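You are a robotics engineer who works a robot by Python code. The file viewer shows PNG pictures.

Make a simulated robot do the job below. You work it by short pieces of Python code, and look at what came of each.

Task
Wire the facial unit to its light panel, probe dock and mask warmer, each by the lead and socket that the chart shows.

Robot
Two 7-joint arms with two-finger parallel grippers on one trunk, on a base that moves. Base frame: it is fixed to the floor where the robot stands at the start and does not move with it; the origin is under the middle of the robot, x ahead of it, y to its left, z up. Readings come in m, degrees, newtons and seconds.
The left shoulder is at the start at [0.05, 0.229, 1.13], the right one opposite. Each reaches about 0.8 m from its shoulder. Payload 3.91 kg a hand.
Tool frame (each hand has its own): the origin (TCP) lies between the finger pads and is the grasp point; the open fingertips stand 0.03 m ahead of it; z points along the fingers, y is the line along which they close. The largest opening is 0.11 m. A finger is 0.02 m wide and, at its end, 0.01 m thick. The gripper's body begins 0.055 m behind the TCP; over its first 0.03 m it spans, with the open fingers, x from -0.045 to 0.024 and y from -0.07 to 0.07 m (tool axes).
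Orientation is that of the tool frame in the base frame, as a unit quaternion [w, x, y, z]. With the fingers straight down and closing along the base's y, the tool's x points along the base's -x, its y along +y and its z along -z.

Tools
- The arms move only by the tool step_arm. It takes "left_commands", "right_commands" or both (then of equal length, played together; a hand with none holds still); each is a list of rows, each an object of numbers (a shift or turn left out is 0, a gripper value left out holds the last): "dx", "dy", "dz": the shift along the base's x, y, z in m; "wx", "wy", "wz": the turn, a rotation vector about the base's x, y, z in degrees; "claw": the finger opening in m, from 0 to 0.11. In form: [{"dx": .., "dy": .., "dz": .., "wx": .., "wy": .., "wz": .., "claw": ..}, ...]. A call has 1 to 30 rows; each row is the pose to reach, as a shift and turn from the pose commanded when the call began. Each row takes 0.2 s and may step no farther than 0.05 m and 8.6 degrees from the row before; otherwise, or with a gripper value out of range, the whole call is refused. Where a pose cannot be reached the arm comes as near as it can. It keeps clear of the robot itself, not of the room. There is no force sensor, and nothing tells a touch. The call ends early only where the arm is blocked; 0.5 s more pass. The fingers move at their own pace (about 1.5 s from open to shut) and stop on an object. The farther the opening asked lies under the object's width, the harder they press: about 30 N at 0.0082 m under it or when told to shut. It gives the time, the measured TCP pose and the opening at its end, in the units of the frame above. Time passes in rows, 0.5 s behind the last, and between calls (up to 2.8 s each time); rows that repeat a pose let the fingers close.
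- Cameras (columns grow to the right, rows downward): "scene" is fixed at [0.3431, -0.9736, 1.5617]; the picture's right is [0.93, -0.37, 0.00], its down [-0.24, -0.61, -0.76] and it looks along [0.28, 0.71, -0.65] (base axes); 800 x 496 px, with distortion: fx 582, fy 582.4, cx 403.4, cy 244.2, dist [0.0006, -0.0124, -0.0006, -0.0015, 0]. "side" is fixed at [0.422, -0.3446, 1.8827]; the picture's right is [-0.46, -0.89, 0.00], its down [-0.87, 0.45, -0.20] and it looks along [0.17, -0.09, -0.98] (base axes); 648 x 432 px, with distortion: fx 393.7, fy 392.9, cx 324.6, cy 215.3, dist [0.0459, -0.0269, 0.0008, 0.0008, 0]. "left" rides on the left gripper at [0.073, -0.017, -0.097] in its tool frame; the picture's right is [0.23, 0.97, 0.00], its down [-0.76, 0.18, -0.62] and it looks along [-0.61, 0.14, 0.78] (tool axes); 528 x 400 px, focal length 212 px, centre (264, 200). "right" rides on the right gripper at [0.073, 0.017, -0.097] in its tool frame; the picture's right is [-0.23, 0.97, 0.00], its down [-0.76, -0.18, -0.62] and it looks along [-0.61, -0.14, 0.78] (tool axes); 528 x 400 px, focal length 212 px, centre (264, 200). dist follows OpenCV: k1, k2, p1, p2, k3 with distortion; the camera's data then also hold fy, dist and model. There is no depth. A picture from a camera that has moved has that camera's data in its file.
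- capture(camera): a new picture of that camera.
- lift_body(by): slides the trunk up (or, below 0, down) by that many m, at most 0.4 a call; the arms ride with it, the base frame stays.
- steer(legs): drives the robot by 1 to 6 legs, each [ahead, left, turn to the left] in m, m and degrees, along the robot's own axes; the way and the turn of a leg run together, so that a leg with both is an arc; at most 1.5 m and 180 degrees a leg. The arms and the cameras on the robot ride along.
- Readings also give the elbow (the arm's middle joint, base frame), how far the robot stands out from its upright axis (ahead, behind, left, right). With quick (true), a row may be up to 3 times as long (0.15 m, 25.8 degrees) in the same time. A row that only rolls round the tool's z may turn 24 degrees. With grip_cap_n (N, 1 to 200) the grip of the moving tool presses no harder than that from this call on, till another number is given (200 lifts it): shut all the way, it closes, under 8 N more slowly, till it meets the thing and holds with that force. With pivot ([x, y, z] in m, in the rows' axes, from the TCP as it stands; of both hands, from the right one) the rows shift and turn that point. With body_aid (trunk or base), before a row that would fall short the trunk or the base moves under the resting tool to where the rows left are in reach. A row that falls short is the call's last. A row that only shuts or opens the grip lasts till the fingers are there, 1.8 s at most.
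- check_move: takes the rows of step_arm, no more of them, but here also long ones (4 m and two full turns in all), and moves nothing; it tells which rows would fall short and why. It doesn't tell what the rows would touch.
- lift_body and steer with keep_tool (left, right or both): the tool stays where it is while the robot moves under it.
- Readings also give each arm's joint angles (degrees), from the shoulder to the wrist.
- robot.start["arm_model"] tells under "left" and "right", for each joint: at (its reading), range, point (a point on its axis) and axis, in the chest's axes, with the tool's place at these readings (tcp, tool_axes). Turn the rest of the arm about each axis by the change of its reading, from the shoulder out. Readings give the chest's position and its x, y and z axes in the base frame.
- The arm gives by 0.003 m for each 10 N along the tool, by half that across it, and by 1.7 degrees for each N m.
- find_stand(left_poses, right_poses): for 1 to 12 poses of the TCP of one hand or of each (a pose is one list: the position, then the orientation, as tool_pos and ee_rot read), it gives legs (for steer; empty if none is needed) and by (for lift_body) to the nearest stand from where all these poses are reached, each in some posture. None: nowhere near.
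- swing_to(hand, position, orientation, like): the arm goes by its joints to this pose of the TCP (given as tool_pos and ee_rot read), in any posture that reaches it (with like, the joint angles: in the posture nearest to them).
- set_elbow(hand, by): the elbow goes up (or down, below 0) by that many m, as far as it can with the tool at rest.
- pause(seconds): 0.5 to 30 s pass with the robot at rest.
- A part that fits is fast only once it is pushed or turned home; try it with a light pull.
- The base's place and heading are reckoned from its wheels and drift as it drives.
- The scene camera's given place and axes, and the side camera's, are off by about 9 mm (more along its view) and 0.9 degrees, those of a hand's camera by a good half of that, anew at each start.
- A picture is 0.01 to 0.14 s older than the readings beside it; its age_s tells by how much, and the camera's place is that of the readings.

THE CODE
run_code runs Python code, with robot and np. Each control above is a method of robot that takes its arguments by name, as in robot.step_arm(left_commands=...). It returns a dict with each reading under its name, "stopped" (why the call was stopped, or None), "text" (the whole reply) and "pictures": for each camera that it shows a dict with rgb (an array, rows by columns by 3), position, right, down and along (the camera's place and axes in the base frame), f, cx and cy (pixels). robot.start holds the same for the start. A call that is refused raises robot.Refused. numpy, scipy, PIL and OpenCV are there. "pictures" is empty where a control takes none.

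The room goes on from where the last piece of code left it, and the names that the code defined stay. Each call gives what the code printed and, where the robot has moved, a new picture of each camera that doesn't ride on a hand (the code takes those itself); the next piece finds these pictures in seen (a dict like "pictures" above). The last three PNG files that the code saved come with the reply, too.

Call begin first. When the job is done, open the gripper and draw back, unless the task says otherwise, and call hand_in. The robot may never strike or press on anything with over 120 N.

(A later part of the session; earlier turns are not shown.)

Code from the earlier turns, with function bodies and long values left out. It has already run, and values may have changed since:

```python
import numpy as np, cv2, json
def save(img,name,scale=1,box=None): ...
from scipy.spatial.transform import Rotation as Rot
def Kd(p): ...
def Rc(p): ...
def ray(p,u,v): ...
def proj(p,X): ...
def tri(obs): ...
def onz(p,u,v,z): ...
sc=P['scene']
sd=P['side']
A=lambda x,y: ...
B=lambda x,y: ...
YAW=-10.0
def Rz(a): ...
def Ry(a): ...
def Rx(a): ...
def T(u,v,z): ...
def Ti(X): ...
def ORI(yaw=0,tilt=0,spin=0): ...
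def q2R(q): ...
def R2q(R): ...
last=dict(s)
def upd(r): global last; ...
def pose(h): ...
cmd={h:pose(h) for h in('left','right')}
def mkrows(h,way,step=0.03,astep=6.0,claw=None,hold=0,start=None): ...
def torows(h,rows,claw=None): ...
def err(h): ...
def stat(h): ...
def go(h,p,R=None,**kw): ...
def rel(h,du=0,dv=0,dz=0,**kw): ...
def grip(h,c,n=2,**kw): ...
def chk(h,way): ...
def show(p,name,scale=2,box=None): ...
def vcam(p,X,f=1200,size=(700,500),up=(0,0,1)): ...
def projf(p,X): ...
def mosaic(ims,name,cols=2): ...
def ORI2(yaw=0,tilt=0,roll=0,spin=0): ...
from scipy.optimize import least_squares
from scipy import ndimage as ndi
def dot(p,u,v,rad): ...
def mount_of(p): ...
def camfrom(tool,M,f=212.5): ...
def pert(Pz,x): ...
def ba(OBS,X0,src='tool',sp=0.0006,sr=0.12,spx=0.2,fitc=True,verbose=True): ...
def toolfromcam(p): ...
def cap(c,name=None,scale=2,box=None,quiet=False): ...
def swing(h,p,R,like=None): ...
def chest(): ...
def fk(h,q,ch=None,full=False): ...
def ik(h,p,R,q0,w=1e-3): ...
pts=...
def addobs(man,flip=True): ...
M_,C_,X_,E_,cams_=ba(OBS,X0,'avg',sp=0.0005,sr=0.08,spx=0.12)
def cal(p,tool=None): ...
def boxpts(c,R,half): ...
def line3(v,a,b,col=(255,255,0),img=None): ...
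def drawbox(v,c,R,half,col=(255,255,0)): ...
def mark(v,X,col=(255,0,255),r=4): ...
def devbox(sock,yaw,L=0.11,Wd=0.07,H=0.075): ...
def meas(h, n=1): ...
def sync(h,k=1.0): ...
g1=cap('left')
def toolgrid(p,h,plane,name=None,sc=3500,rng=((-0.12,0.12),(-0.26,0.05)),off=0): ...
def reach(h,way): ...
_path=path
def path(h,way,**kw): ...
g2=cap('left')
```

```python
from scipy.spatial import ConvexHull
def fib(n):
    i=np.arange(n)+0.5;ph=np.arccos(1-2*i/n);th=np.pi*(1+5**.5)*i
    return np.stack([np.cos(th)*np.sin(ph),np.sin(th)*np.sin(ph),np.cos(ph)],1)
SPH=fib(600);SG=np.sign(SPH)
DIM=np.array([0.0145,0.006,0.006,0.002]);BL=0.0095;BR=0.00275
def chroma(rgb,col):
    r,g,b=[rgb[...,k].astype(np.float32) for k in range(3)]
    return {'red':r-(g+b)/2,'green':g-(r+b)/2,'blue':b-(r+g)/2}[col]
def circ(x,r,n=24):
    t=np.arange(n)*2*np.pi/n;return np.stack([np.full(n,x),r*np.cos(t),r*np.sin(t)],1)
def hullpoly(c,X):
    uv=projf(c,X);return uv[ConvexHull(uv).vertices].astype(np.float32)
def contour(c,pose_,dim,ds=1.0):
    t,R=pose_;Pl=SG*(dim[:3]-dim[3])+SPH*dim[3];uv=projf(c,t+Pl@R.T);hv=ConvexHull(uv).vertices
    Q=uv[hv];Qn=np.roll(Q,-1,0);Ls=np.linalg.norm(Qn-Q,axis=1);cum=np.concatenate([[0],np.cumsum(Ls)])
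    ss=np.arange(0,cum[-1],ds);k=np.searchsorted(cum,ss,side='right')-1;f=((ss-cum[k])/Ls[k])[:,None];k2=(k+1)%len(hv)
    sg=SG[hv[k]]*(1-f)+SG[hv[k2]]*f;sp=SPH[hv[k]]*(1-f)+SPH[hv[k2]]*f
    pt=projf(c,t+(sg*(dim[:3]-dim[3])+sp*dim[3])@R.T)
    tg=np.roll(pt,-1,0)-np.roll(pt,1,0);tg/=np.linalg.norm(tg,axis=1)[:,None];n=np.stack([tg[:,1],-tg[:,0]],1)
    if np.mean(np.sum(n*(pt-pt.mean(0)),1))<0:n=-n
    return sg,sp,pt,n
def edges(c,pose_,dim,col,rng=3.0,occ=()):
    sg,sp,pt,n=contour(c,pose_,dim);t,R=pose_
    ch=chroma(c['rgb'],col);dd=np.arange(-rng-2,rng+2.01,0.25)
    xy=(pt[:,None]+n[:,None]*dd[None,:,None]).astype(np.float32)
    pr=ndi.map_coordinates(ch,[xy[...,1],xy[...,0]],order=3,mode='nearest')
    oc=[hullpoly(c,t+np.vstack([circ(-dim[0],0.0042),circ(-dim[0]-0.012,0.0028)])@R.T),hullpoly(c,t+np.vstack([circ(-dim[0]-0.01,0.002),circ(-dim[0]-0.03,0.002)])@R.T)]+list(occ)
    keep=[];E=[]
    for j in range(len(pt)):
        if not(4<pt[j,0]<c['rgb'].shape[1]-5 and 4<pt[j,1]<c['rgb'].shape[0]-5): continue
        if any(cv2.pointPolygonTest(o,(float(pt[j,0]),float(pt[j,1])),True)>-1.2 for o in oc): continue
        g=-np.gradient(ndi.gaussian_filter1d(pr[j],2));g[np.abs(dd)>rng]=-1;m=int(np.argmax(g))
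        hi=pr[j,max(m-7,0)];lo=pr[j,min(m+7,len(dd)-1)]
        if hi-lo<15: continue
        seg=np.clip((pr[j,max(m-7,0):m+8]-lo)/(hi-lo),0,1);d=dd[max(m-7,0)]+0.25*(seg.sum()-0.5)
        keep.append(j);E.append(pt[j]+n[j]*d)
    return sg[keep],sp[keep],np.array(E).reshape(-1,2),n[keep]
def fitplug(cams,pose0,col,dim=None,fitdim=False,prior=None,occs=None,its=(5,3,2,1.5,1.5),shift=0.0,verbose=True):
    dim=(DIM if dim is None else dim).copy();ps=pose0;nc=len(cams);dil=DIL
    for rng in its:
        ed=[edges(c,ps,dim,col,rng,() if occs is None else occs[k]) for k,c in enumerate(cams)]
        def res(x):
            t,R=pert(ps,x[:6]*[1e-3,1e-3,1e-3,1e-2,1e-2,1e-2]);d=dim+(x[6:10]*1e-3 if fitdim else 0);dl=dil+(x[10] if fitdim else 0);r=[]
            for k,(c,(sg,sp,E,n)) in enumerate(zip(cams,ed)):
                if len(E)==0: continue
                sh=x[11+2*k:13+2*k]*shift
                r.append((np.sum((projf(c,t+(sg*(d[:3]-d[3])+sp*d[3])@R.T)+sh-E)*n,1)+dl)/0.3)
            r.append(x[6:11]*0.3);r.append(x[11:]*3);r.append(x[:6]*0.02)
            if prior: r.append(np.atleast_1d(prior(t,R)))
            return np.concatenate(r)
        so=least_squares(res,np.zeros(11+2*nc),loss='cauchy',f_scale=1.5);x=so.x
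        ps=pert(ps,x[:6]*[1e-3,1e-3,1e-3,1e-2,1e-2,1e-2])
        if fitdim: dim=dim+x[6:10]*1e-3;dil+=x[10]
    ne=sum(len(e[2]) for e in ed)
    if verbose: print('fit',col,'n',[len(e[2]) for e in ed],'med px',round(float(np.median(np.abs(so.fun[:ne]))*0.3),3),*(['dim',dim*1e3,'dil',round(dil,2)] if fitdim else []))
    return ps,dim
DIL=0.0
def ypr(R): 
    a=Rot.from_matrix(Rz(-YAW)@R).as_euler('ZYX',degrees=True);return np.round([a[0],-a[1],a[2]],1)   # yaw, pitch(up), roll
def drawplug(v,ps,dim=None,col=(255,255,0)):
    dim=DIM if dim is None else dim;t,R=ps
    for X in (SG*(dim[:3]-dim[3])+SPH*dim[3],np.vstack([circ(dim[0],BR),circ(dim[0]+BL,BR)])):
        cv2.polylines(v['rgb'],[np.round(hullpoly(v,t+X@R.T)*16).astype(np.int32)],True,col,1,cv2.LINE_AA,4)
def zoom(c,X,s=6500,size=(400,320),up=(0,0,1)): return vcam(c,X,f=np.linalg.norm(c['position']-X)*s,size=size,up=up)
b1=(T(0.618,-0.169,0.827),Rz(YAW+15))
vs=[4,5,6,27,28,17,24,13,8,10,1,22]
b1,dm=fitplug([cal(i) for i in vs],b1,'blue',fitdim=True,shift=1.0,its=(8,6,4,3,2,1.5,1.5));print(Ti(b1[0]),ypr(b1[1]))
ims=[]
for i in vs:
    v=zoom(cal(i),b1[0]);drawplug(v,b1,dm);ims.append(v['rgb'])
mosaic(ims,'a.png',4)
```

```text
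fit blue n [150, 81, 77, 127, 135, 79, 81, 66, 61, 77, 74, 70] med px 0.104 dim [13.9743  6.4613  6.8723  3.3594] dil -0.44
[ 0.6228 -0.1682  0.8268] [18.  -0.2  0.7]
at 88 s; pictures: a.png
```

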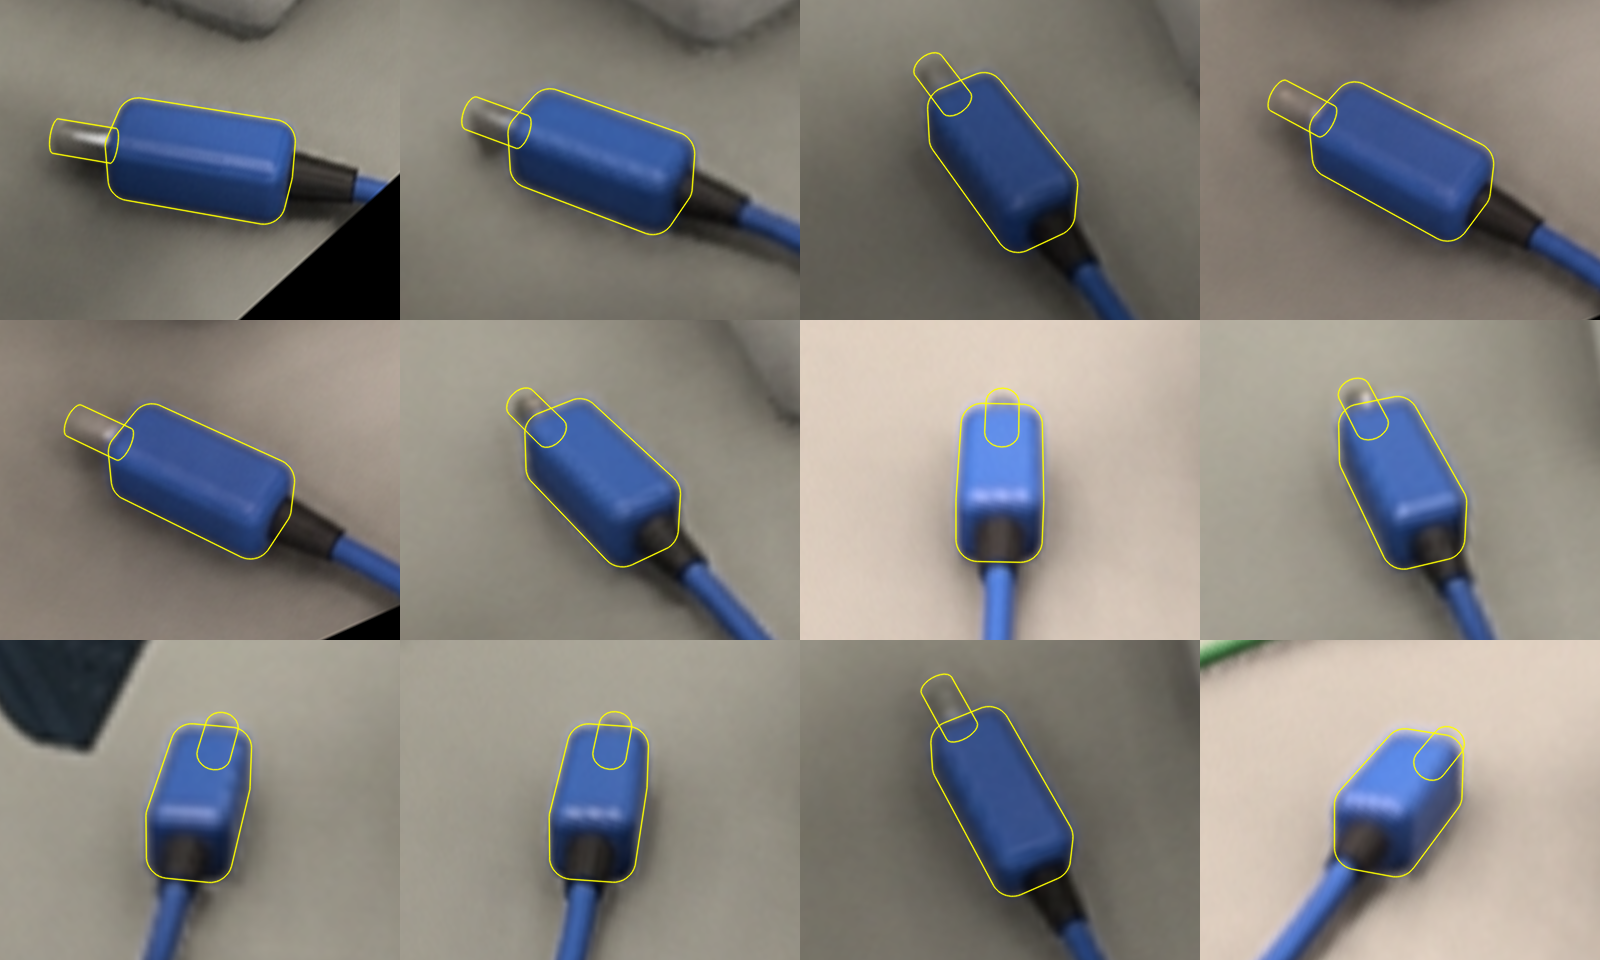

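```python
DIM=np.array([0.0139,0.0064,0.0067,0.0031]);DIL=-0.36
PL={'b1':b1}
def flat(t,R): 
    a=Rot.from_matrix(R).as_euler('ZYX',degrees=True);return [(t[2]-0.8268)/0.0007,a[1]/1.0,a[2]/1.0]
init={'r1':('red',(0.585,-0.102),5,[1,5,6,13,17,26,0,8]),'r2':('red',(0.591,-0.244),5,[1,7,8,10,13,17,22,24,25,9]),'g1':('green',(0.718,-0.104),-10,[2,3,4,14,15,16,27,28]),
'b2':('blue',(0.701,-0.416),18,[18,19,20,21]),'g2':('green',(0.666,-0.483),-10,[18,19,20,21,0])}
ims=[]
for k,(col,uv,yw,vs) in init.items():
    ps,_=fitplug([cal(i) for i in vs],(T(*uv,0.8268),Rz(YAW+yw)),col,shift=1.0,its=(8,6,4,3,2,1.5,1.5),prior=flat);PL[k]=ps;print(k,Ti(ps[0]),ypr(ps[1]))
    for i in vs[:4]:
        v=zoom(cal(i),ps[0],5000,(320,260));drawplug(v,ps);ims.append(v['rgb'])
mosaic(ims,'a.png',4)
```

```text
fit red n [86, 107, 83, 78, 102, 78, 47, 84] med px 0.126
r1 [ 0.5892 -0.103   0.8266] [ 6.8 -1.   2.9]
fit red n [104, 111, 79, 78, 95, 112, 75, 75, 72, 78] med px 0.091
r2 [ 0.5935 -0.2439  0.8265] [ 6.1 -0.1 -0.1]
fit green n [62, 90, 64, 69, 66, 87, 60, 61] med px 0.139
g1 [ 0.7199 -0.1041  0.8246] [-6.5  1.   3.6]
fit blue n [61, 78, 44, 34] med px 0.162
b2 [ 0.7017 -0.4143  0.8267] [17.2 -0.3  7. ]
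fit green n [71, 103, 58, 42, 46] med px 0.125
g2 [ 0.6663 -0.4803  0.8242] [-8.1 -1.3  4. ]
at 88 s; pictures: a.png
```

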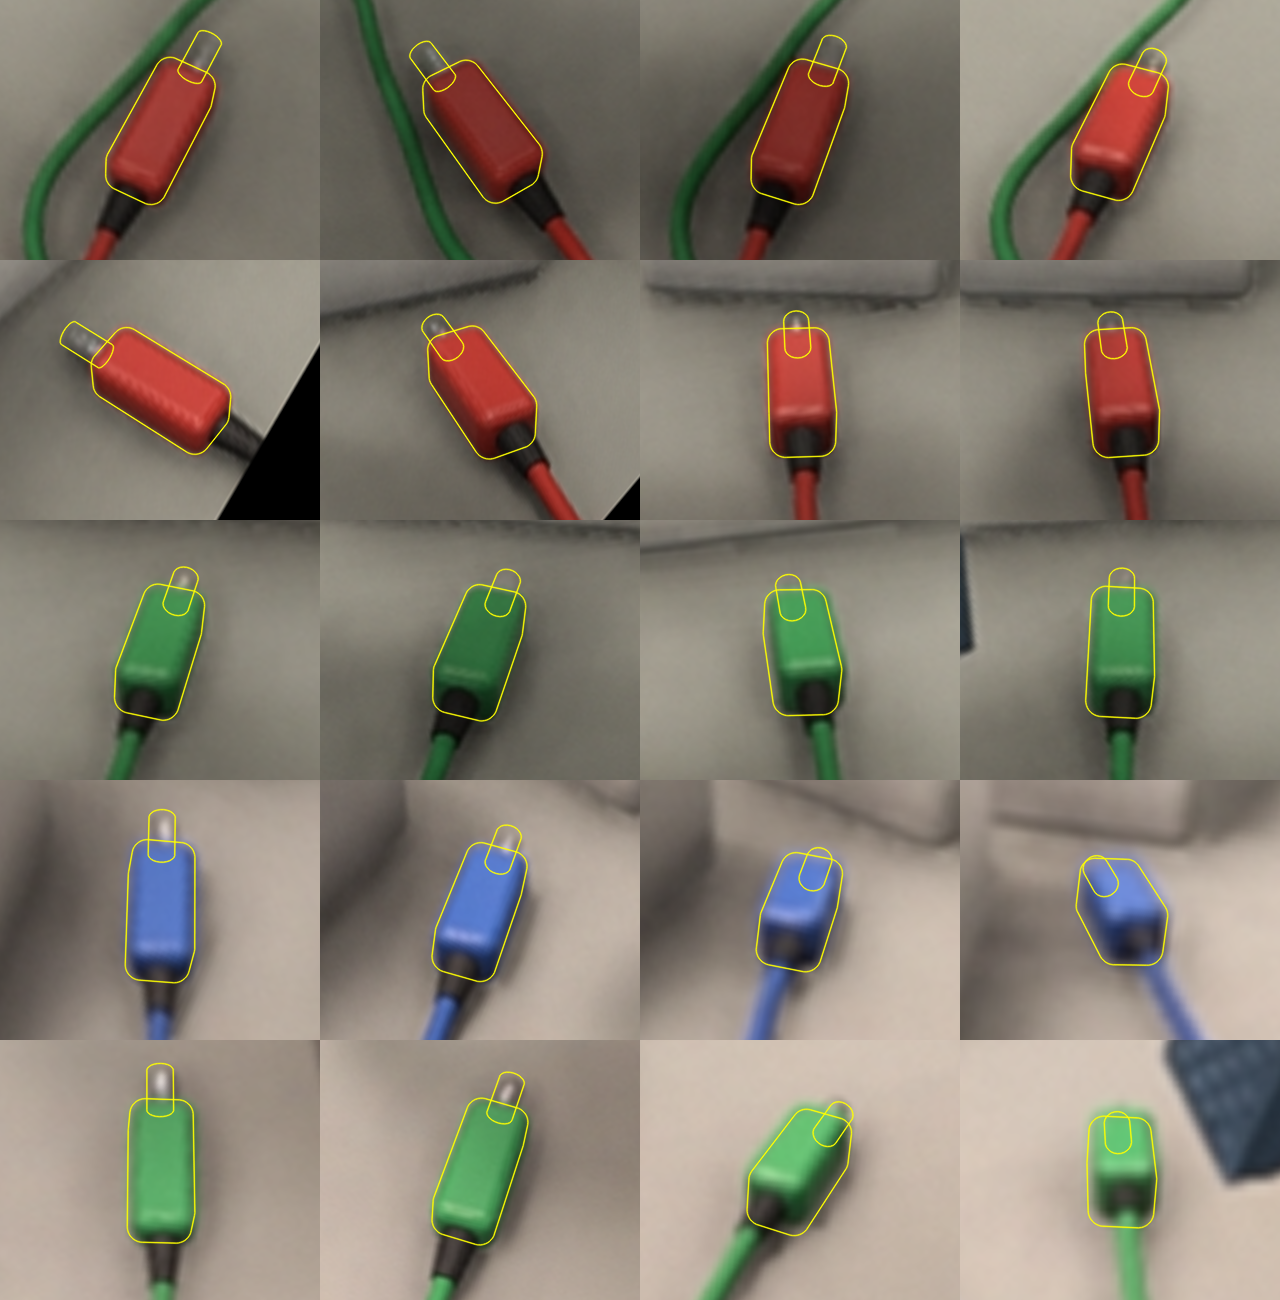

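```python
def fitplug(cams,pose0,col,prior=None,occs=None,its=(5,3,2,1.5,1.5),shift=0.0,verbose=True,info=False):
    dim=DIM;ps=pose0;nc=len(cams);shift=np.broadcast_to(shift,(nc,));SCL=np.array([1e-3,1e-3,1e-3,1e-2,1e-2,1e-2])
    for rng in its:
        ed=[edges(c,ps,dim,col,rng,() if occs is None else occs[k]) for k,c in enumerate(cams)]
        def res(x):
            t,R=pert(ps,x[:6]*SCL);r=[]
            for k,(c,(sg,sp,E,n)) in enumerate(zip(cams,ed)):
                if len(E)==0: continue
                sh=x[6+3*k:8+3*k]*shift[k]
                r.append((np.sum((projf(c,t+(sg*(dim[:3]-dim[3])+sp*dim[3])@R.T)+sh-E)*n,1)+DIL+0.3*x[8+3*k])/0.3)
            r.append(x[6:]*1.0);r.append(x[:6]*0.02)
            if prior: r.append(np.atleast_1d(prior(t,R)))
            return np.concatenate(r)
        ne=sum(len(e[2]) for e in ed)
        def rs(x):
            r=res(x);e=r[:ne];r[:ne]=0.4*np.sign(e)*np.sqrt(2.25*np.log1p(e*e/2.25));return r
        so=least_squares(rs,np.zeros(6+3*nc));ps=pert(ps,so.x[:6]*SCL)
    sdv=np.sqrt(np.diag(np.linalg.inv(so.jac.T@so.jac)))[:6]*[1,1,1,.57,.57,.57]
    if verbose: print('fit',col,'n',[len(e[2]) for e in ed],'med px',round(float(np.median(np.abs(res(so.x)[:ne]))*0.3),3),'sd',np.round(sdv,2),'shift',np.round(so.x[6:].reshape(-1,3)[:,:2]*shift[:,None],1).tolist())
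    return ps
for k,(col,uv,yw,vs) in init.items():
    PL[k]=fitplug([cal(i) for i in vs],PL[k],col,shift=0.4,its=(3,2,1.5),prior=flat,verbose=False);print(k,Ti(PL[k][0]),ypr(PL[k][1]))
ZT=0.8205
def cent(p,u,v,col,rad=9):
    ch=chroma(p['rgb'],col);yy,xx=np.mgrid[:ch.shape[0],:ch.shape[1]];m=np.hypot(xx-u,yy-v)<rad
    w=np.clip((ch-ch[m].max()*0.55)/(ch[m].max()*0.2),0,1)*m;return (w*xx).sum()/w.sum(),(w*yy).sum()/w.sum()
COL={'r':'red','g':'green','b':'blue'}
FIX={}
def cornersT(sock,yaw,L=0.11,Wd=0.07,H=0.07):
    R=Rz(YAW+yaw);f=lambda a,b:np.append((sock+R@np.array([a,b,0]))[:2],ZT+H-0.001)
    return dict(FL=f(0.001,Wd/2-.001),FR=f(0.001,-Wd/2+.001),BL=f(L-.001,Wd/2-.001),BR=f(L-.001,-Wd/2+.001))
cL,cM,cP=cornersT(X_['L'],.6),cornersT(X_['M'],.6),cornersT(X_['P'],-17)
cor={'scene':[(PL[k][0],cent(sc,*o[1:],COL[k[0]],11)) for k,o in dict(g2=A(595,995),b2=A(638,840),r2=A(315,585),r1=A(262,390)).items()]+[(X_[k],dot(sc,*o[1:],2)[:2]) for k,o in dict(A=A(580,272),B=A(603,325),C=A(628,383),D=A(655,443)).items()]+[(cM['FR'],A(412,722)[1:]),(cM['FL'],A(382,602)[1:]),(cP['FR'],A(762,748)[1:]),(cP['FL'],A(760,618)[1:]),(cL['FL'],A(380,420)[1:])],
'side':[(PL[k][0],cent(sd,*o[1:],COL[k[0]],7)) for k,o in dict(g2=B(998,470),b2=B(865,447),r2=B(625,725),r1=B(375,813),b1=B(475,715),g1=B(315,585)).items()]+[(X_[k],(o[1]-.4,o[2]-.4)) for k,o in dict(A=B(233,502),B=B(315,477),C=B(397,452),D=B(478,428)).items()]+[(cM['FR'],B(871,595)[1:]),(cM['FL'],B(740,641)[1:]),(cP['FR'],B(866,328)[1:]),(cP['FL'],B(731,331)[1:]),(cL['FL'],B(521,666)[1:])]}
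for n,p in(('scene',sc),('side',sd)):
    def mk(x):
        c=dict(p);R=Rot.from_rotvec(x[3:]).as_matrix()@Rc(p);c.update(position=p['position']+x[:3],right=R[:,0],down=R[:,1],along=R[:,2]);return c
    Xs=np.array([a for a,b in cor[n]]);U=np.array([b for a,b in cor[n]])
    so=least_squares(lambda x:np.concatenate([(projf(mk(x),Xs)-U).ravel()/0.5,x[:3]/0.012,x[3:]/0.015]),np.zeros(6),x_scale=0.01,loss='soft_l1');FIX[n]=mk(so.x);print(n,so.x,np.round(so.fun[:-6]*.5,1))
def fx(n,pic=None):
    c=dict(FIX[n]);c['rgb']=(seen[n] if pic is None else pic)['rgb'];return c
tt=lambda a,b:Ti(tri([(FIX['scene'],)+a[1:],(FIX['side'],)+b[1:]])[0])
for k in('unit top FR','unit top FL','unit top BR','knob','probe top'): print(k,tt(*pts[k]))
print('panel',tt(A(540,325),B(610,485)),tt(A(483,233),B(470,515)))
print('rail end',tt(A(1158,900),B(920,85)),tt(A(1195,890),B(912,60)))
print('hand',Ti(tri([(FIX['scene'],385,150),(FIX['side'],160,256)])[0]),Ti(onz(FIX['side'],183,260,0.835)),'sign corner',Ti(onz(FIX['side'],*B(120,550)[1:],ZT)),'signtop',Ti(tri([(FIX['scene'],523,101),(FIX['side'],149,133)])[0]))
print('table',Ti(onz(FIX['side'],416,267,ZT)),Ti(onz(FIX['side'],65,383,ZT)))
```

```text
r1 [ 0.5887 -0.1033  0.8273] [ 6.5 -0.7  1.4]
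r2 [ 0.5931 -0.2438  0.8269] [ 6.2 -0.1 -0.1]
g1 [ 0.7173 -0.1043  0.8269] [-6.6  0.6  1.5]
b2 [ 0.7011 -0.4147  0.8272] [16.5  0.1  0.7]
g2 [ 0.6647 -0.4804  0.827 ] [-8.4 -0.2  0.7]
scene [-0.0094  0.0052 -0.001   0.0029 -0.0162 -0.0137] [-0.  -0.1 -0.6  0.4  0.6  0.2  0.3  0.   0.2  0.1 -0.  -0.3  0.   0.
  0.2  0.1  0.7  0.8 -0.5 -0.2  0.4 -0.6 -1.   0.  -0.7 -0.5]
side [ 0.003  -0.0092  0.0022  0.0096 -0.0015  0.0016] [-0.   0.1 -0.   0.2 -0.1  0.  -0.   0.1 -0.   0.1  0.1  0.2  0.1  0.1
 -0.  -0.  -0.3 -0.1 -0.3 -0.4  0.2  0.3  1.1 -0.8 -0.8  0.3  0.3 -0.1
  0.1 -0.5]
Traceback (most recent call last):
  File "code27", line 44, in <module>
    for k in('unit top FR','unit top FL','unit top BR','knob','probe top'): print(k,tt(*pts[k]))
                                                                                        ~~~^^^
TypeError: list indices must be integers or slices, not str
at 88 s; pictures: none, as the robot has not moved
```

```python
for k,o in {'unit top FR':(A(690,338),B(505,365)),'unit top FL':(A(578,115),B(137,472)),'unit top BR':(A(905,310),B(443,175)),'knob':(A(521,555),B(782,497)),'probe top':(A(930,525),B(806,168)),'lid rim R':(A(524,640),B(840,495))}.items(): print(k,tt(*o))
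print('panel',tt(A(540,325),B(610,485)),tt(A(483,233),B(470,515)))
print('rail end',tt(A(1158,900),B(920,85)),tt(A(1195,890),B(912,60)))
print('hand',Ti(tri([(FIX['scene'],385,150),(FIX['side'],160,256)])[0]),Ti(onz(FIX['side'],183,260,0.835)),'sign corner',Ti(onz(FIX['side'],*B(120,550)[1:],ZT)),'signtop',Ti(tri([(FIX['scene'],523,101),(FIX['side'],149,133)])[0]))
print('table',Ti(onz(FIX['side'],416,267,ZT)),Ti(onz(FIX['side'],65,383,ZT)))
```

```text
unit top FR [ 0.7682 -0.2429  0.9489]
unit top FL [ 0.7696 -0.0556  0.9436]
unit top BR [ 0.8742 -0.2408  0.9457]
knob [ 0.6627 -0.353   0.9453]
probe top [ 0.8067 -0.4096  0.9901]
lid rim R [ 0.6579 -0.3822  0.9276]
panel [ 0.6851 -0.2749  0.998 ] [ 0.6834 -0.2089  0.9985]
rail end [ 0.8856 -0.5059  0.8554] [ 0.9006 -0.506   0.8576]
hand [0.6789 0.0729 0.9681] [0.6763 0.0679 0.835 ] sign corner [ 0.7687 -0.0074  0.8205] signtop [ 0.9154 -0.0098  1.0903]
table [ 0.474  -0.5181  0.8205] [0.4671 0.4248 0.8205]
at 88 s; pictures: none, as the robot has not moved
```

```python
def devpose(d): return T(d[0],d[1],0),Rz(YAW+d[2])
def devsock(d):
    c,R=devpose(d);x=c+R@np.array([-0.055,0,0]);x[2]=0.856;return x
def fitdev(d,cams,verbose=True,its=(4,2.5,1.5,1.5)):
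    d=np.array(d,float);hx,hy=0.0545,0.0345;zt=ZT+0.069
    S=[((x,sg*hy),(0,sg)) for sg in(-1,1) for x in np.arange(-0.047,0.048,0.003)]+[((sg*hx,y),(sg,0)) for sg in(-1,1) for y in np.arange(-0.027,0.028,0.003)]
    Pl=np.array([[a[0],a[1],zt] for a,b in S]);Nl=np.array([[b[0],b[1],0] for a,b in S])
    for rng in its:
        c0,R=devpose(d);ed=[]
        for c in cams:
            g=c['rgb'].astype(np.float32).mean(2);Xw=c0+Pl@R.T;pt=projf(c,Xw)
            tg=projf(c,Xw+np.cross(Nl,[0,0,1.])@R.T*1e-3)-pt;n=np.stack([tg[:,1],-tg[:,0]],1);n/=np.linalg.norm(n,axis=1)[:,None]
            n*=np.sign(np.sum(n*(projf(c,Xw+Nl@R.T*1e-3)-pt),1))[:,None]
            dd=np.arange(-rng-2,rng+2.01,0.25);xy=pt[:,None]+n[:,None]*dd[None,:,None]
            pr=ndi.map_coordinates(g,[xy[...,1],xy[...,0]],order=3,mode='nearest');gr=-np.gradient(ndi.gaussian_filter1d(pr,2,axis=1),axis=1);gr[:,np.abs(dd)>rng]=-1
            m=gr.argmax(1);ii=np.arange(len(m));ok=(gr[ii,m]>2)&(pr[ii,np.maximum(m-7,0)]>170)
            ed.append((ok,pt+n*dd[m][:,None],n))
        def res(x):
            c0,R=devpose(d+x[:3]*[1e-3,1e-3,1]);return np.concatenate([(np.sum((projf(c,c0+Pl@R.T)-E)*n,1)+x[3+k])[ok]/0.3 for k,(c,(ok,E,n)) in enumerate(zip(cams,ed))]+[x[3:]*3])
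        so=least_squares(res,np.zeros(3+len(cams)),loss='cauchy');d=d+so.x[:3]*[1e-3,1e-3,1]
    if verbose: print('dev',d,'n',[int(e[0].sum()) for e in ed],'med',round(float(np.median(np.abs(so.fun))*.3),2))
    return d
DEV0={'L':np.array([0.6858,-0.2383,0.6]),'M':np.array([0.6647,-0.3511,0.6]),'P':np.array([0.809,-0.408,-17])}
for k in DEV0: DEV0[k]=fitdev(DEV0[k],[fx('side',sd)]);print(k,Ti(devsock(DEV0[k])),Ti(X_[k]))
DEV={k:v.copy() for k,v in DEV0.items()};DEV['L']=np.array([0.698,-0.238,-13])
for k in DEV: DEV[k]=fitdev(DEV[k],[fx('side')])
print(Ti(devsock(DEV['L'])),Ti(onz(cal(27),527-419,399-253,0.856)))
def obstacles(DEV_=None,extra=()):
    D=DEV if DEV_ is None else DEV_;I=Rz(YAW);O=[]
    def bx(n,u0,u1,v0,v1,z0,z1): O.append((n,'b',T((u0+u1)/2,(v0+v1)/2,(z0+z1)/2),I,np.abs([u1-u0,v1-v0,z1-z0])/2))
    def cy(n,c,r,z0,z1): O.append((n,'c',np.array([c[0],c[1],(z0+z1)/2]),I,np.array([r,r,(z1-z0)/2])))
    bx('table',0.47,0.96,-0.52,0.43,0.78,ZT);bx('unit',0.768,0.879,-0.243,-0.051,ZT,0.951);bx('rail',0.879,0.901,-0.506,-0.03,ZT,0.859)
    bx('chart',0.88,0.91,-0.49,-0.06,0.98,1.28);bx('post',0.88,0.91,-0.46,-0.43,ZT,1.0)
    cy('handbase',T(0.676,0.068,0),0.066,ZT,0.842);bx('hand',0.652,0.70,0.028,0.16,ZT,0.985)
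    Rs=I@Ry(28.5);O.append(('sign','b',T(0.841,0.19,0.955)+Rs@np.array([0.02,0,0]),Rs,np.array([0.02,0.2,0.155])))
    for k,d in D.items():
        c,R=devpose(d);O.append((k+'box','b',c+[0,0,ZT+0.035],R,np.array([0.055,0.035,0.0355])))
        if k=='L': O.append(('Lpanel','b',c+[0,0,0.945],R,np.array([0.007,0.037,0.056])))
        if k=='M': cy('Mpot',c,0.033,0.89,0.937);cy('Mknob',c,0.009,0.93,0.952)
        if k=='P': cy('Pfoot',c,0.021,0.89,0.912);cy('Pprobe',c,0.018,0.89,0.997)
    return O+list(extra)
def sdf(o,X):
    n,ty,c,R,h=o;x=(X-c)@R
    if ty=='b': q=np.abs(x)-h
    else: q=np.stack([np.hypot(x[:,0],x[:,1])-h[0],np.abs(x[:,2])-h[2]],1)
    return np.linalg.norm(np.maximum(q,0),axis=1)+np.minimum(q.max(1),0)
def gboxes(h,gap):
    g=gap/2;sy=1 if h=='right' else -1;Bx=[]
    for sg in(-1,1):
        Bx+=[('tip',-.0105,.0105,sg*g,sg*(g+.0105),0.005,0.0305),('finger',-.013,.013,sg*g,sg*(g+.016),-0.042,0.006),('carr',-.017,.017,sg*g,sg*(g+.018),-0.07,-0.04)]
    Bx+=[('body',-.025,.025,-.058,.058,-.105,-.054),('bbox',-.046,-.024,-.022,.022,-.105,-.056),('wrist',-.036,.036,-.036,.036,-.165,-.105),('wrist2',-.045,.045,-.045,.045,-.228,-.16),('cam',.058,.103,sy*.001,sy*.043,-.135,-.092),('camarm',.03,.06,0,sy*.03,-.135,-.11)]
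    return [(n,np.array([(a+b)/2,(c+d)/2,(e+f)/2]),np.abs([b-a,d-c,f-e])/2) for n,a,b,c,d,e,f in Bx]
_gp={}
def gpts(h,gap):
    key=(h,round(gap,4))
    if key not in _gp:
        Pn=[];N=[]
        for n,c,hf in gboxes(h,gap):
            ax=[np.linspace(-a,a,max(2,int(np.ceil(2*a/0.005))+1)) for a in hf];G=np.stack(np.meshgrid(*ax,indexing='ij'),-1).reshape(-1,3)
            G=G[np.any(np.abs(np.abs(G)-hf)<1e-9,axis=1)];Pn.append(G+c);N+=[n]*len(G)
        _gp[key]=(np.vstack(Pn),np.array(N))
    return _gp[key]
def handobs(h,ps=None,gap=None):
    t,R=cmd[h] if ps is None else ps;gap=last[h+'_finger_gap'] if gap is None else gap
    return [(h+'_'+n,'b',t+R@c,R,hf) for n,c,hf in gboxes(h,gap)]
def clear(h,poses,gap,O=None,ign=(),top=4,lim=0.03):
    O=obstacles() if O is None else O;Pn,N=gpts(h,gap);best={}
    for t,R in poses:
        X=t+Pn@R.T
        for o in O:
            if o[0] in ign or np.linalg.norm(o[2]-t)-np.linalg.norm(o[4])>0.3: continue
            d=sdf(o,X);j=d.argmin()
            if o[0] not in best or d[j]<best[o[0]][0]: best[o[0]]=(d[j],N[j])
    return [(k,str(v[1]),round(float(v[0])*1e3,1)) for k,v in sorted(best.items(),key=lambda a:a[1][0])[:top] if v[0]<lim]
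OTHER={'left':'right','right':'left'}
def safe(h,way,claw=None,margin=0.004,ign=(),**kw):
    rows=mkrows(h,way,0.008,3);g0=last[h+'_finger_gap'];O=obstacles(extra=handobs(OTHER[h]))
    cl=clear(h,rows,g0,O,ign)
    if claw is not None and abs(claw-g0)>0.002: cl=sorted(cl+clear(h,rows,claw,O,ign),key=lambda a:a[2])[:4]
    print('clear',cl)
    if cl and cl[0][2]<margin*1e3: raise RuntimeError('too close')
    return path(h,way,claw=claw,**kw)
def drawscene(v,hands=True):
    for o in obstacles(extra=(handobs('left')+handobs('right')) if hands else ()):
        drawbox(v,o[2],o[3],o[4],(255,255,0) if '_' not in o[0] else (0,255,255))
v=vcam(fx('scene'),T(0.66,-0.25,0.95),f=1500,size=(1200,900));drawscene(v);save(v['rgb'],'a.png')
v=vcam(fx('side'),T(0.68,-0.22,0.9),f=1600,size=(1200,900),up=T(1,0,0));drawscene(v);save(v['rgb'],'b.png')
```

```text
dev [ 0.6861 -0.2394  0.0489] n [91] med 0.14
L [ 0.6311 -0.2395  0.856 ] [ 0.6308 -0.2389  0.856 ]
dev [ 0.6651 -0.351   0.7562] n [92] med 0.17
M [ 0.6101 -0.3517  0.856 ] [ 0.6097 -0.3517  0.8562]
dev [  0.8099  -0.4087 -17.1631] n [91] med 0.12
P [ 0.7573 -0.3925  0.856 ] [ 0.7565 -0.3923  0.8561]
dev [  0.6993  -0.2381 -11.0252] n [84] med 0.12
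dev [ 0.6651 -0.351   0.7042] n [92] med 0.19
dev [  0.8099  -0.4088 -17.0129] n [91] med 0.08
[ 0.6453 -0.2276  0.856 ] [ 0.645  -0.2269  0.856 ]
at 88 s; pictures: a.png, b.png
```

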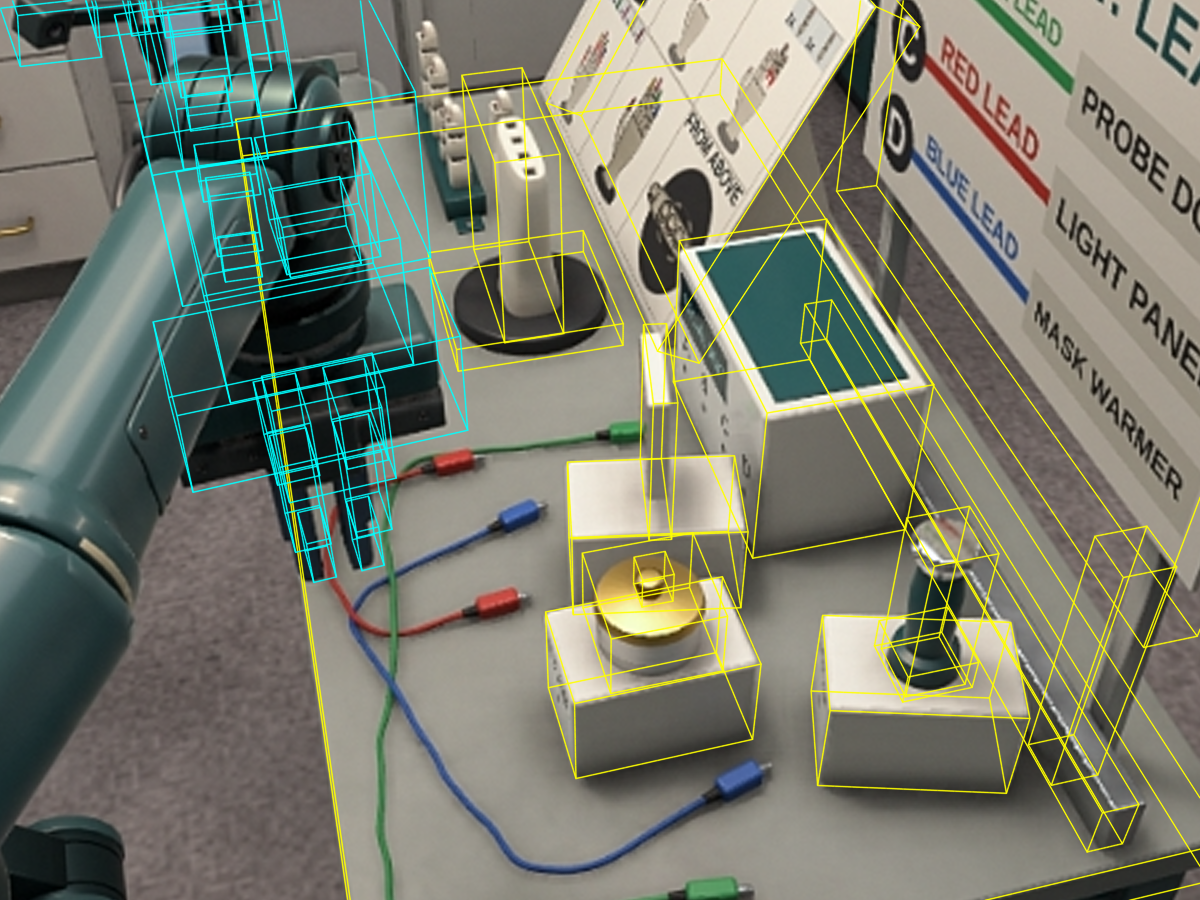

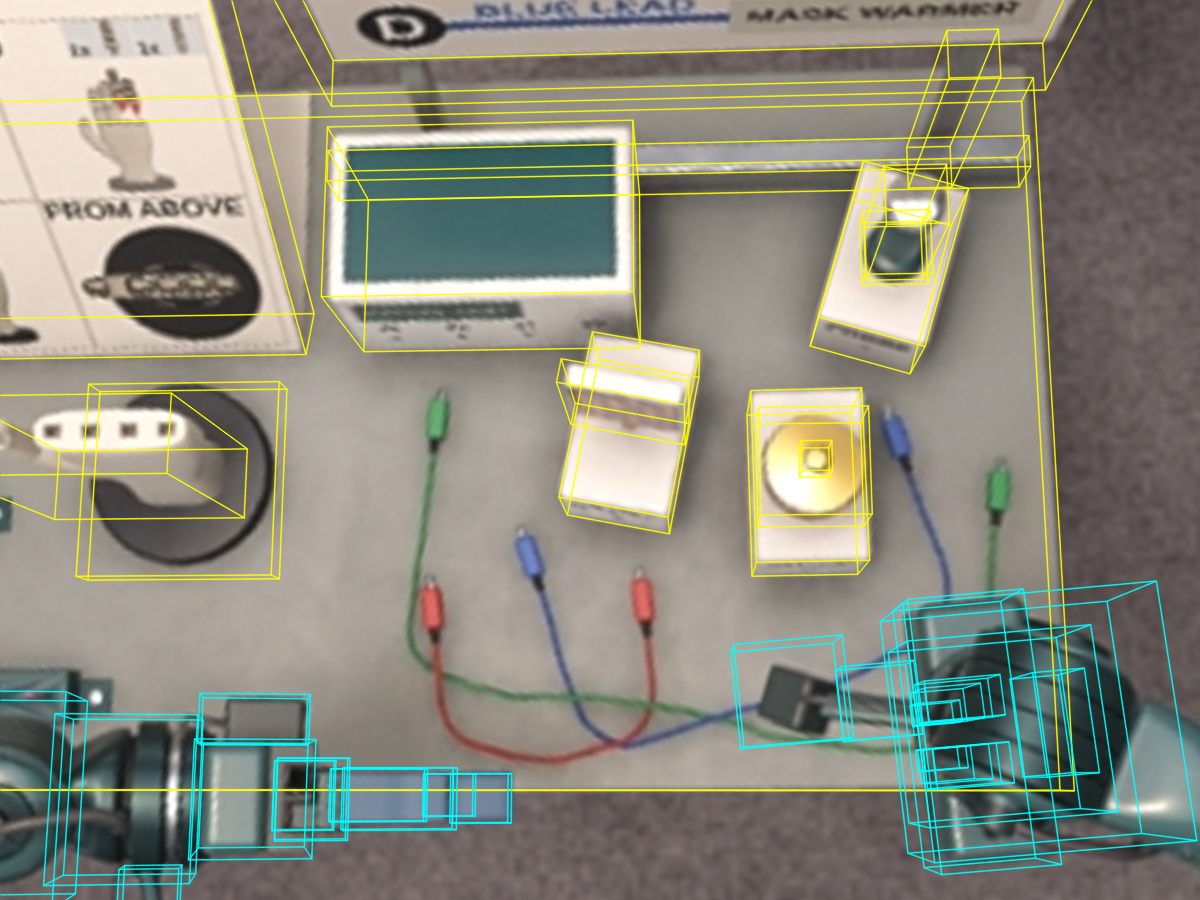

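```python
safe('left',[(T(0.47,-0.05,1.10),ORI2(0,15,30)),(T(0.50,-0.02,1.05),ORI2(0,25,0))],claw=0.03);sync('left')
safe('right',[(T(0.50,-0.42,1.06),ORI2(0,10)),(T(0.59,-0.46,0.93),ORI2(10,15))],claw=0.03,astep=10);sync('right')
ims=[]
for h in('left','right'):
    p=cap(h);c=cal(p);t,R=p['avg'];v=zoom(c,t+R@[0,0,0.015],9000,(800,700),up=-R[:,2])
    for o in handobs(h,(t,R))[:6]:
        if 'tip' in o[0]: drawbox(v,o[2],o[3],o[4],(0,255,255))
    ims.append(v['rgb'])
mosaic(ims,'a.png')
save(p['rgb'][::-1,::-1],'b.png',2)
```

```text
clear []
left uvz [ 0.5    -0.0191  1.0493] err mm [ 0.   0.9 -0.7] deg [ 0.01 -0.06 -0.11] gap 0.0302 q [126.5, 63.5, -112.7, 125.4, -93.1, 77.0, -118.7] elb [0.25  0.227 1.215] chz 1.1309
sync left [ 0.3  1.7 -1.2] [-0.03 -0.02 -0.07]
clear []
Traceback (most recent call last):
  File "code30", line 3, in <module>
    safe('right',[(T(0.50,-0.42,1.06),ORI2(0,10)),(T(0.59,-0.46,0.93),ORI2(10,15))],claw=0.03,astep=10);sync('right')
    ~~~~^^^^^^^^^^^^^^^^^^^^^^^^^^^^^^^^^^^^^^^^^^^^^^^^^^^^^^^^^^^^^^^^^^^^^^^^^^^^^^^^^^^^^^^^^^^^^^^
  File "code29", line 83, in safe
    return path(h,way,claw=claw,**kw)
  File "code24", line 22, in path
    return _path(h,way,**kw)
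  File "code5", line 34, in path
    r=upd(robot.step_arm(**{h+'_commands':torows(h,ch,claw)},**kw))
          ~~~~~~~~~~~~~~^^^^^^^^^^^^^^^^^^^^^^^^^^^^^^^^^^^^^^^^^^
Refused: row 1 steps farther than a row can; nothing moved
at 91 s; pictures: scene, side
```

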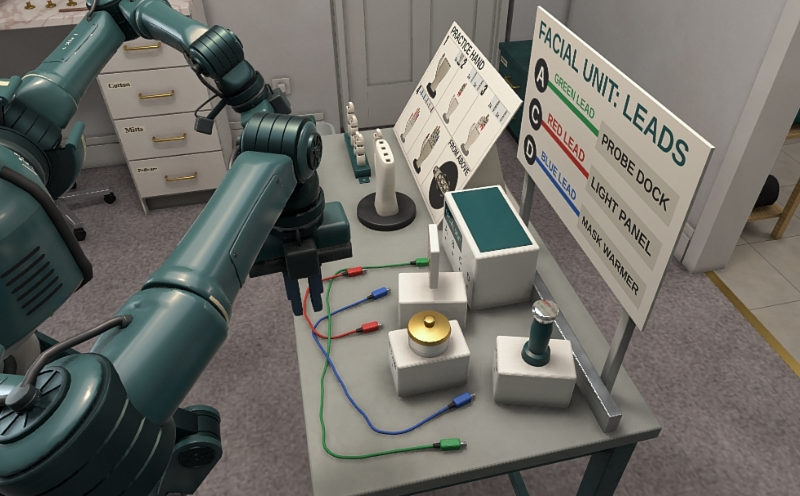

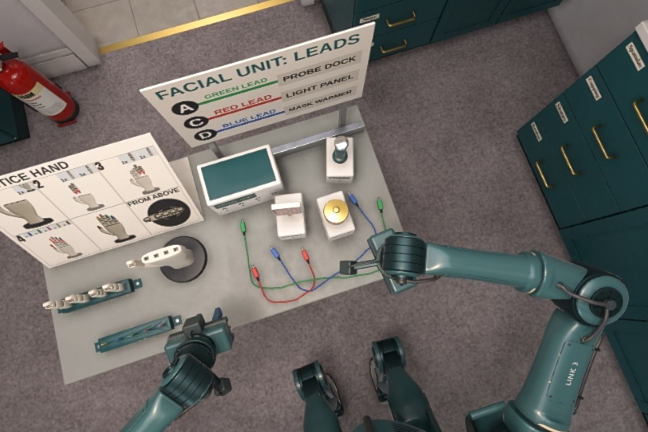

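```python
safe('right',[(T(0.50,-0.42,1.06),ORI2(0,10)),(T(0.59,-0.46,0.93),ORI2(10,15))],claw=0.03,astep=8);sync('right')
ims=[]
for h in('left','right'):
    p=cap(h);c=cal(p);t,R=p['avg'];v=zoom(c,t+R@[0,0,0.015],9000,(800,700),up=-R[:,2])
    for o in handobs(h,(t,R))[:6]:
        if 'tip' in o[0]: drawbox(v,o[2],o[3],o[4],(0,255,255))
    ims.append(v['rgb'])
mosaic(ims,'a.png')
save(p['rgb'][::-1,::-1],'b.png',2)
```

```text
clear []
right uvz [ 0.592  -0.4587  0.9293] err mm [ 2.   1.3 -0.7] deg [-0.26  0.01  0.2 ] gap 0.0299 q [92.7, 43.5, -97.0, 98.7, -99.7, 74.4, -133.4] elb [ 0.358 -0.7    1.14 ] chz 1.1313
sync right [ 1.   1.8 -1.4] [-0.28  0.07  0.17]
pic 35 left
pic 36 right
at 95 s; pictures: scene, side, a.png, b.png
```

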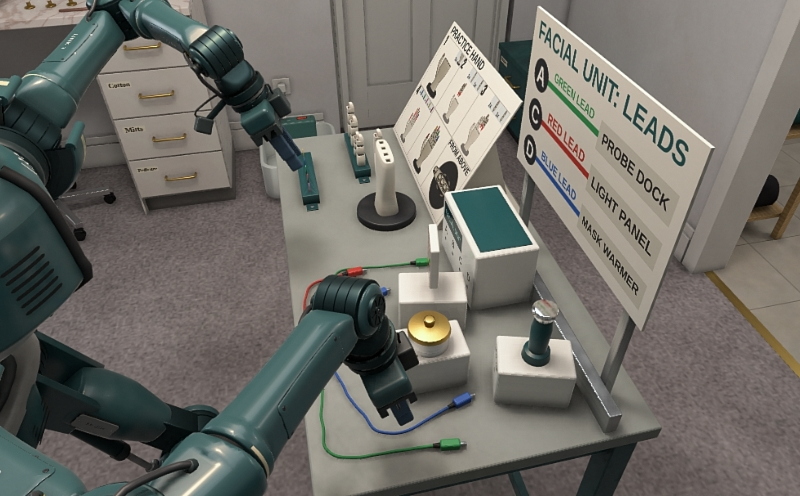

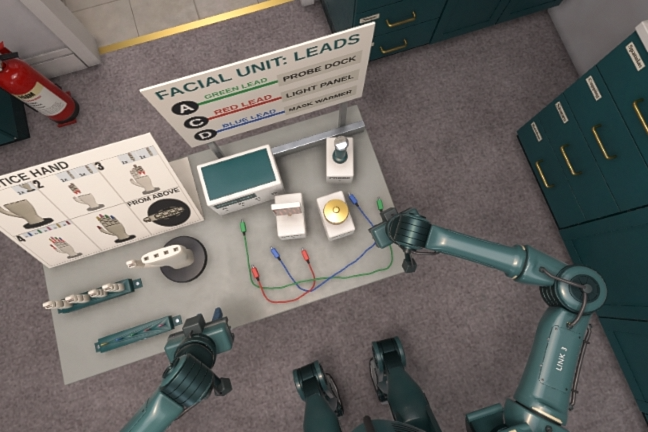

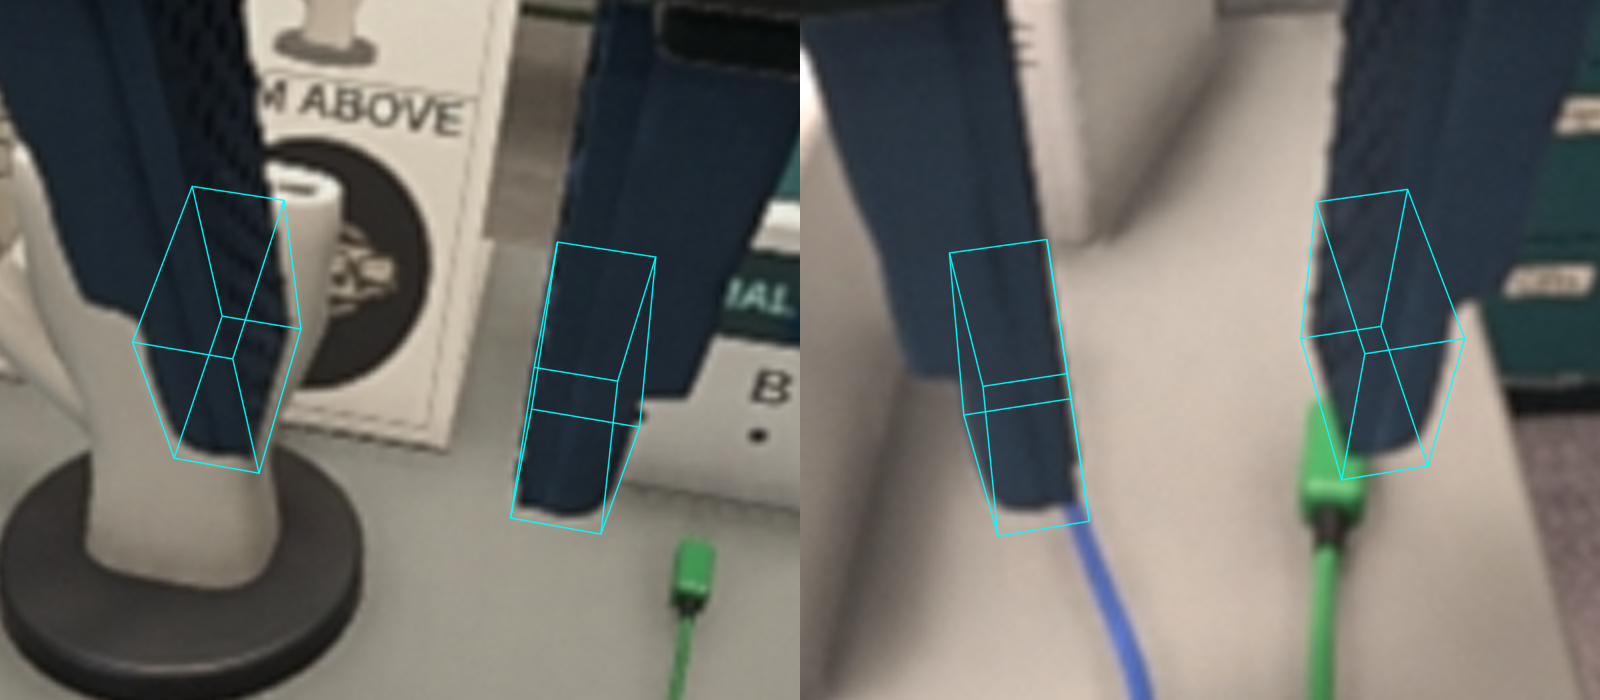

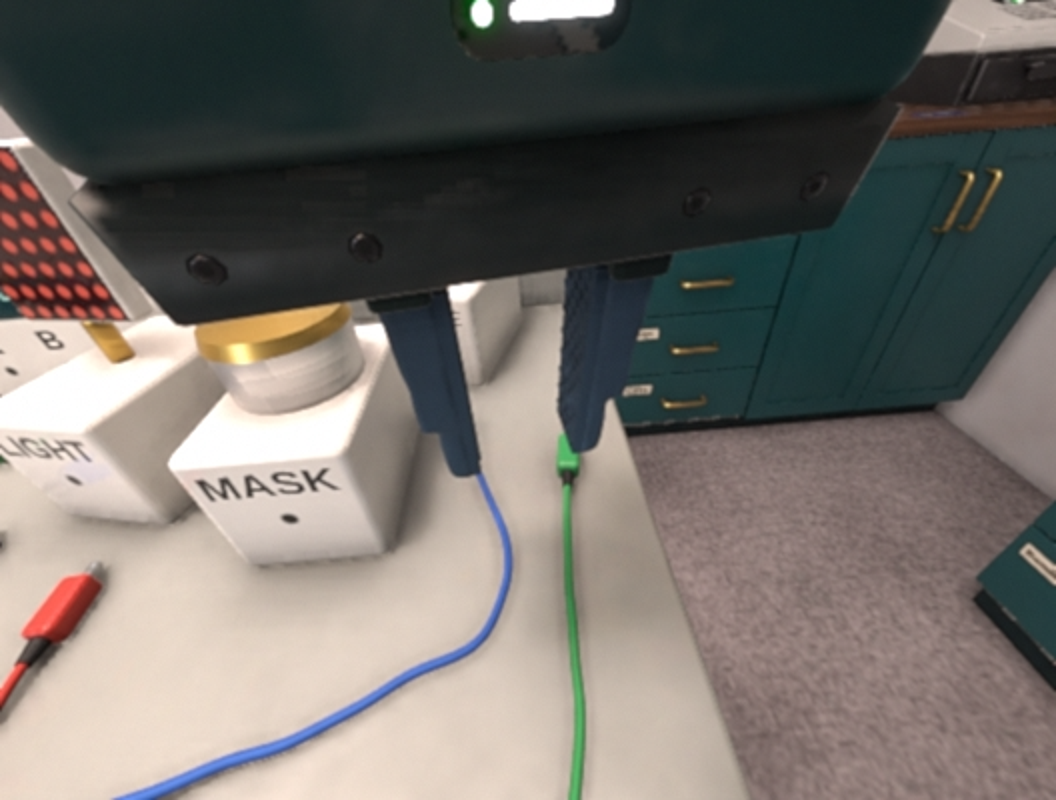

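```python
def ortho(c,z=ZT+0.003,ur=(0.45,0.90),vr=(-0.54,0.0),sc=2200,grid=True):
    us=np.arange(ur[1],ur[0],-1/sc);vs=np.arange(vr[1],vr[0],-1/sc);vv,uu=np.meshgrid(vs,us)
    X=np.stack([uu,vv,np.full_like(uu,z)],-1).reshape(-1,3)@Rz(YAW).T
    m=projf(c,X).reshape(uu.shape+(2,)).astype(np.float32);im=cv2.remap(c['rgb'],m[...,0],m[...,1],cv2.INTER_CUBIC)
    if grid:
        for u in np.arange(0.4,1,0.05):
            y=int(round((ur[1]-u)*sc));cv2.putText(im,'%.2f'%u,(2,y-2),0,0.5,(255,255,0))
            for v in np.arange(-0.6,0.3,0.05):
                x=int(round((vr[1]-v)*sc));cv2.drawMarker(im,(x,y),(255,255,0),cv2.MARKER_CROSS,9,1)
        for v in np.arange(-0.6,0.3,0.05): cv2.putText(im,'%.2f'%v,(int(round((vr[1]-v)*sc))-20,14),0,0.5,(255,255,0))
    return im
mosaic([ortho(cal(36),ur=(0.48,0.75),vr=(-0.53,-0.30),sc=3000),ortho(fx('side',sd),ur=(0.48,0.75),vr=(-0.53,-0.30),sc=3000)],'a.png')
def tipose(X,R,off=(0,0,0.0305)): return np.array(X)-R@np.array(off),R
for u,v,yw in((0.645,-0.433,20),(0.63,-0.439,15),(0.615,-0.443,10)):
  for tilt,roll in((10,0),(20,0),(10,-15),(20,-15)):
    print(u,tilt,roll,clear('right',[tipose(T(u,v,ZT+0.004),ORI2(yw,tilt,roll))],0.02,ign=('table',)))
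```

```text
0.645 10 0 [('Mpot', 'body', 5.9), ('Mbox', 'body', 16.3)]
0.645 20 0 [('Mbox', 'body', 16.6), ('Mpot', 'body', 20.7)]
0.645 10 -15 [('Mpot', 'body', 19.2), ('Mbox', 'tip', 25.1)]
0.645 20 -15 [('Mbox', 'tip', 25.7)]
0.63 10 0 [('Mpot', 'body', 17.0), ('Mbox', 'body', 18.3)]
0.63 20 0 [('Mbox', 'body', 20.4)]
0.63 10 -15 []
0.63 20 -15 []
0.615 10 0 [('Mbox', 'body', 20.1), ('Mpot', 'body', 27.3)]
0.615 20 0 [('Mbox', 'body', 24.1)]
0.615 10 -15 []
0.615 20 -15 []
at 95 s; pictures: a.png
```

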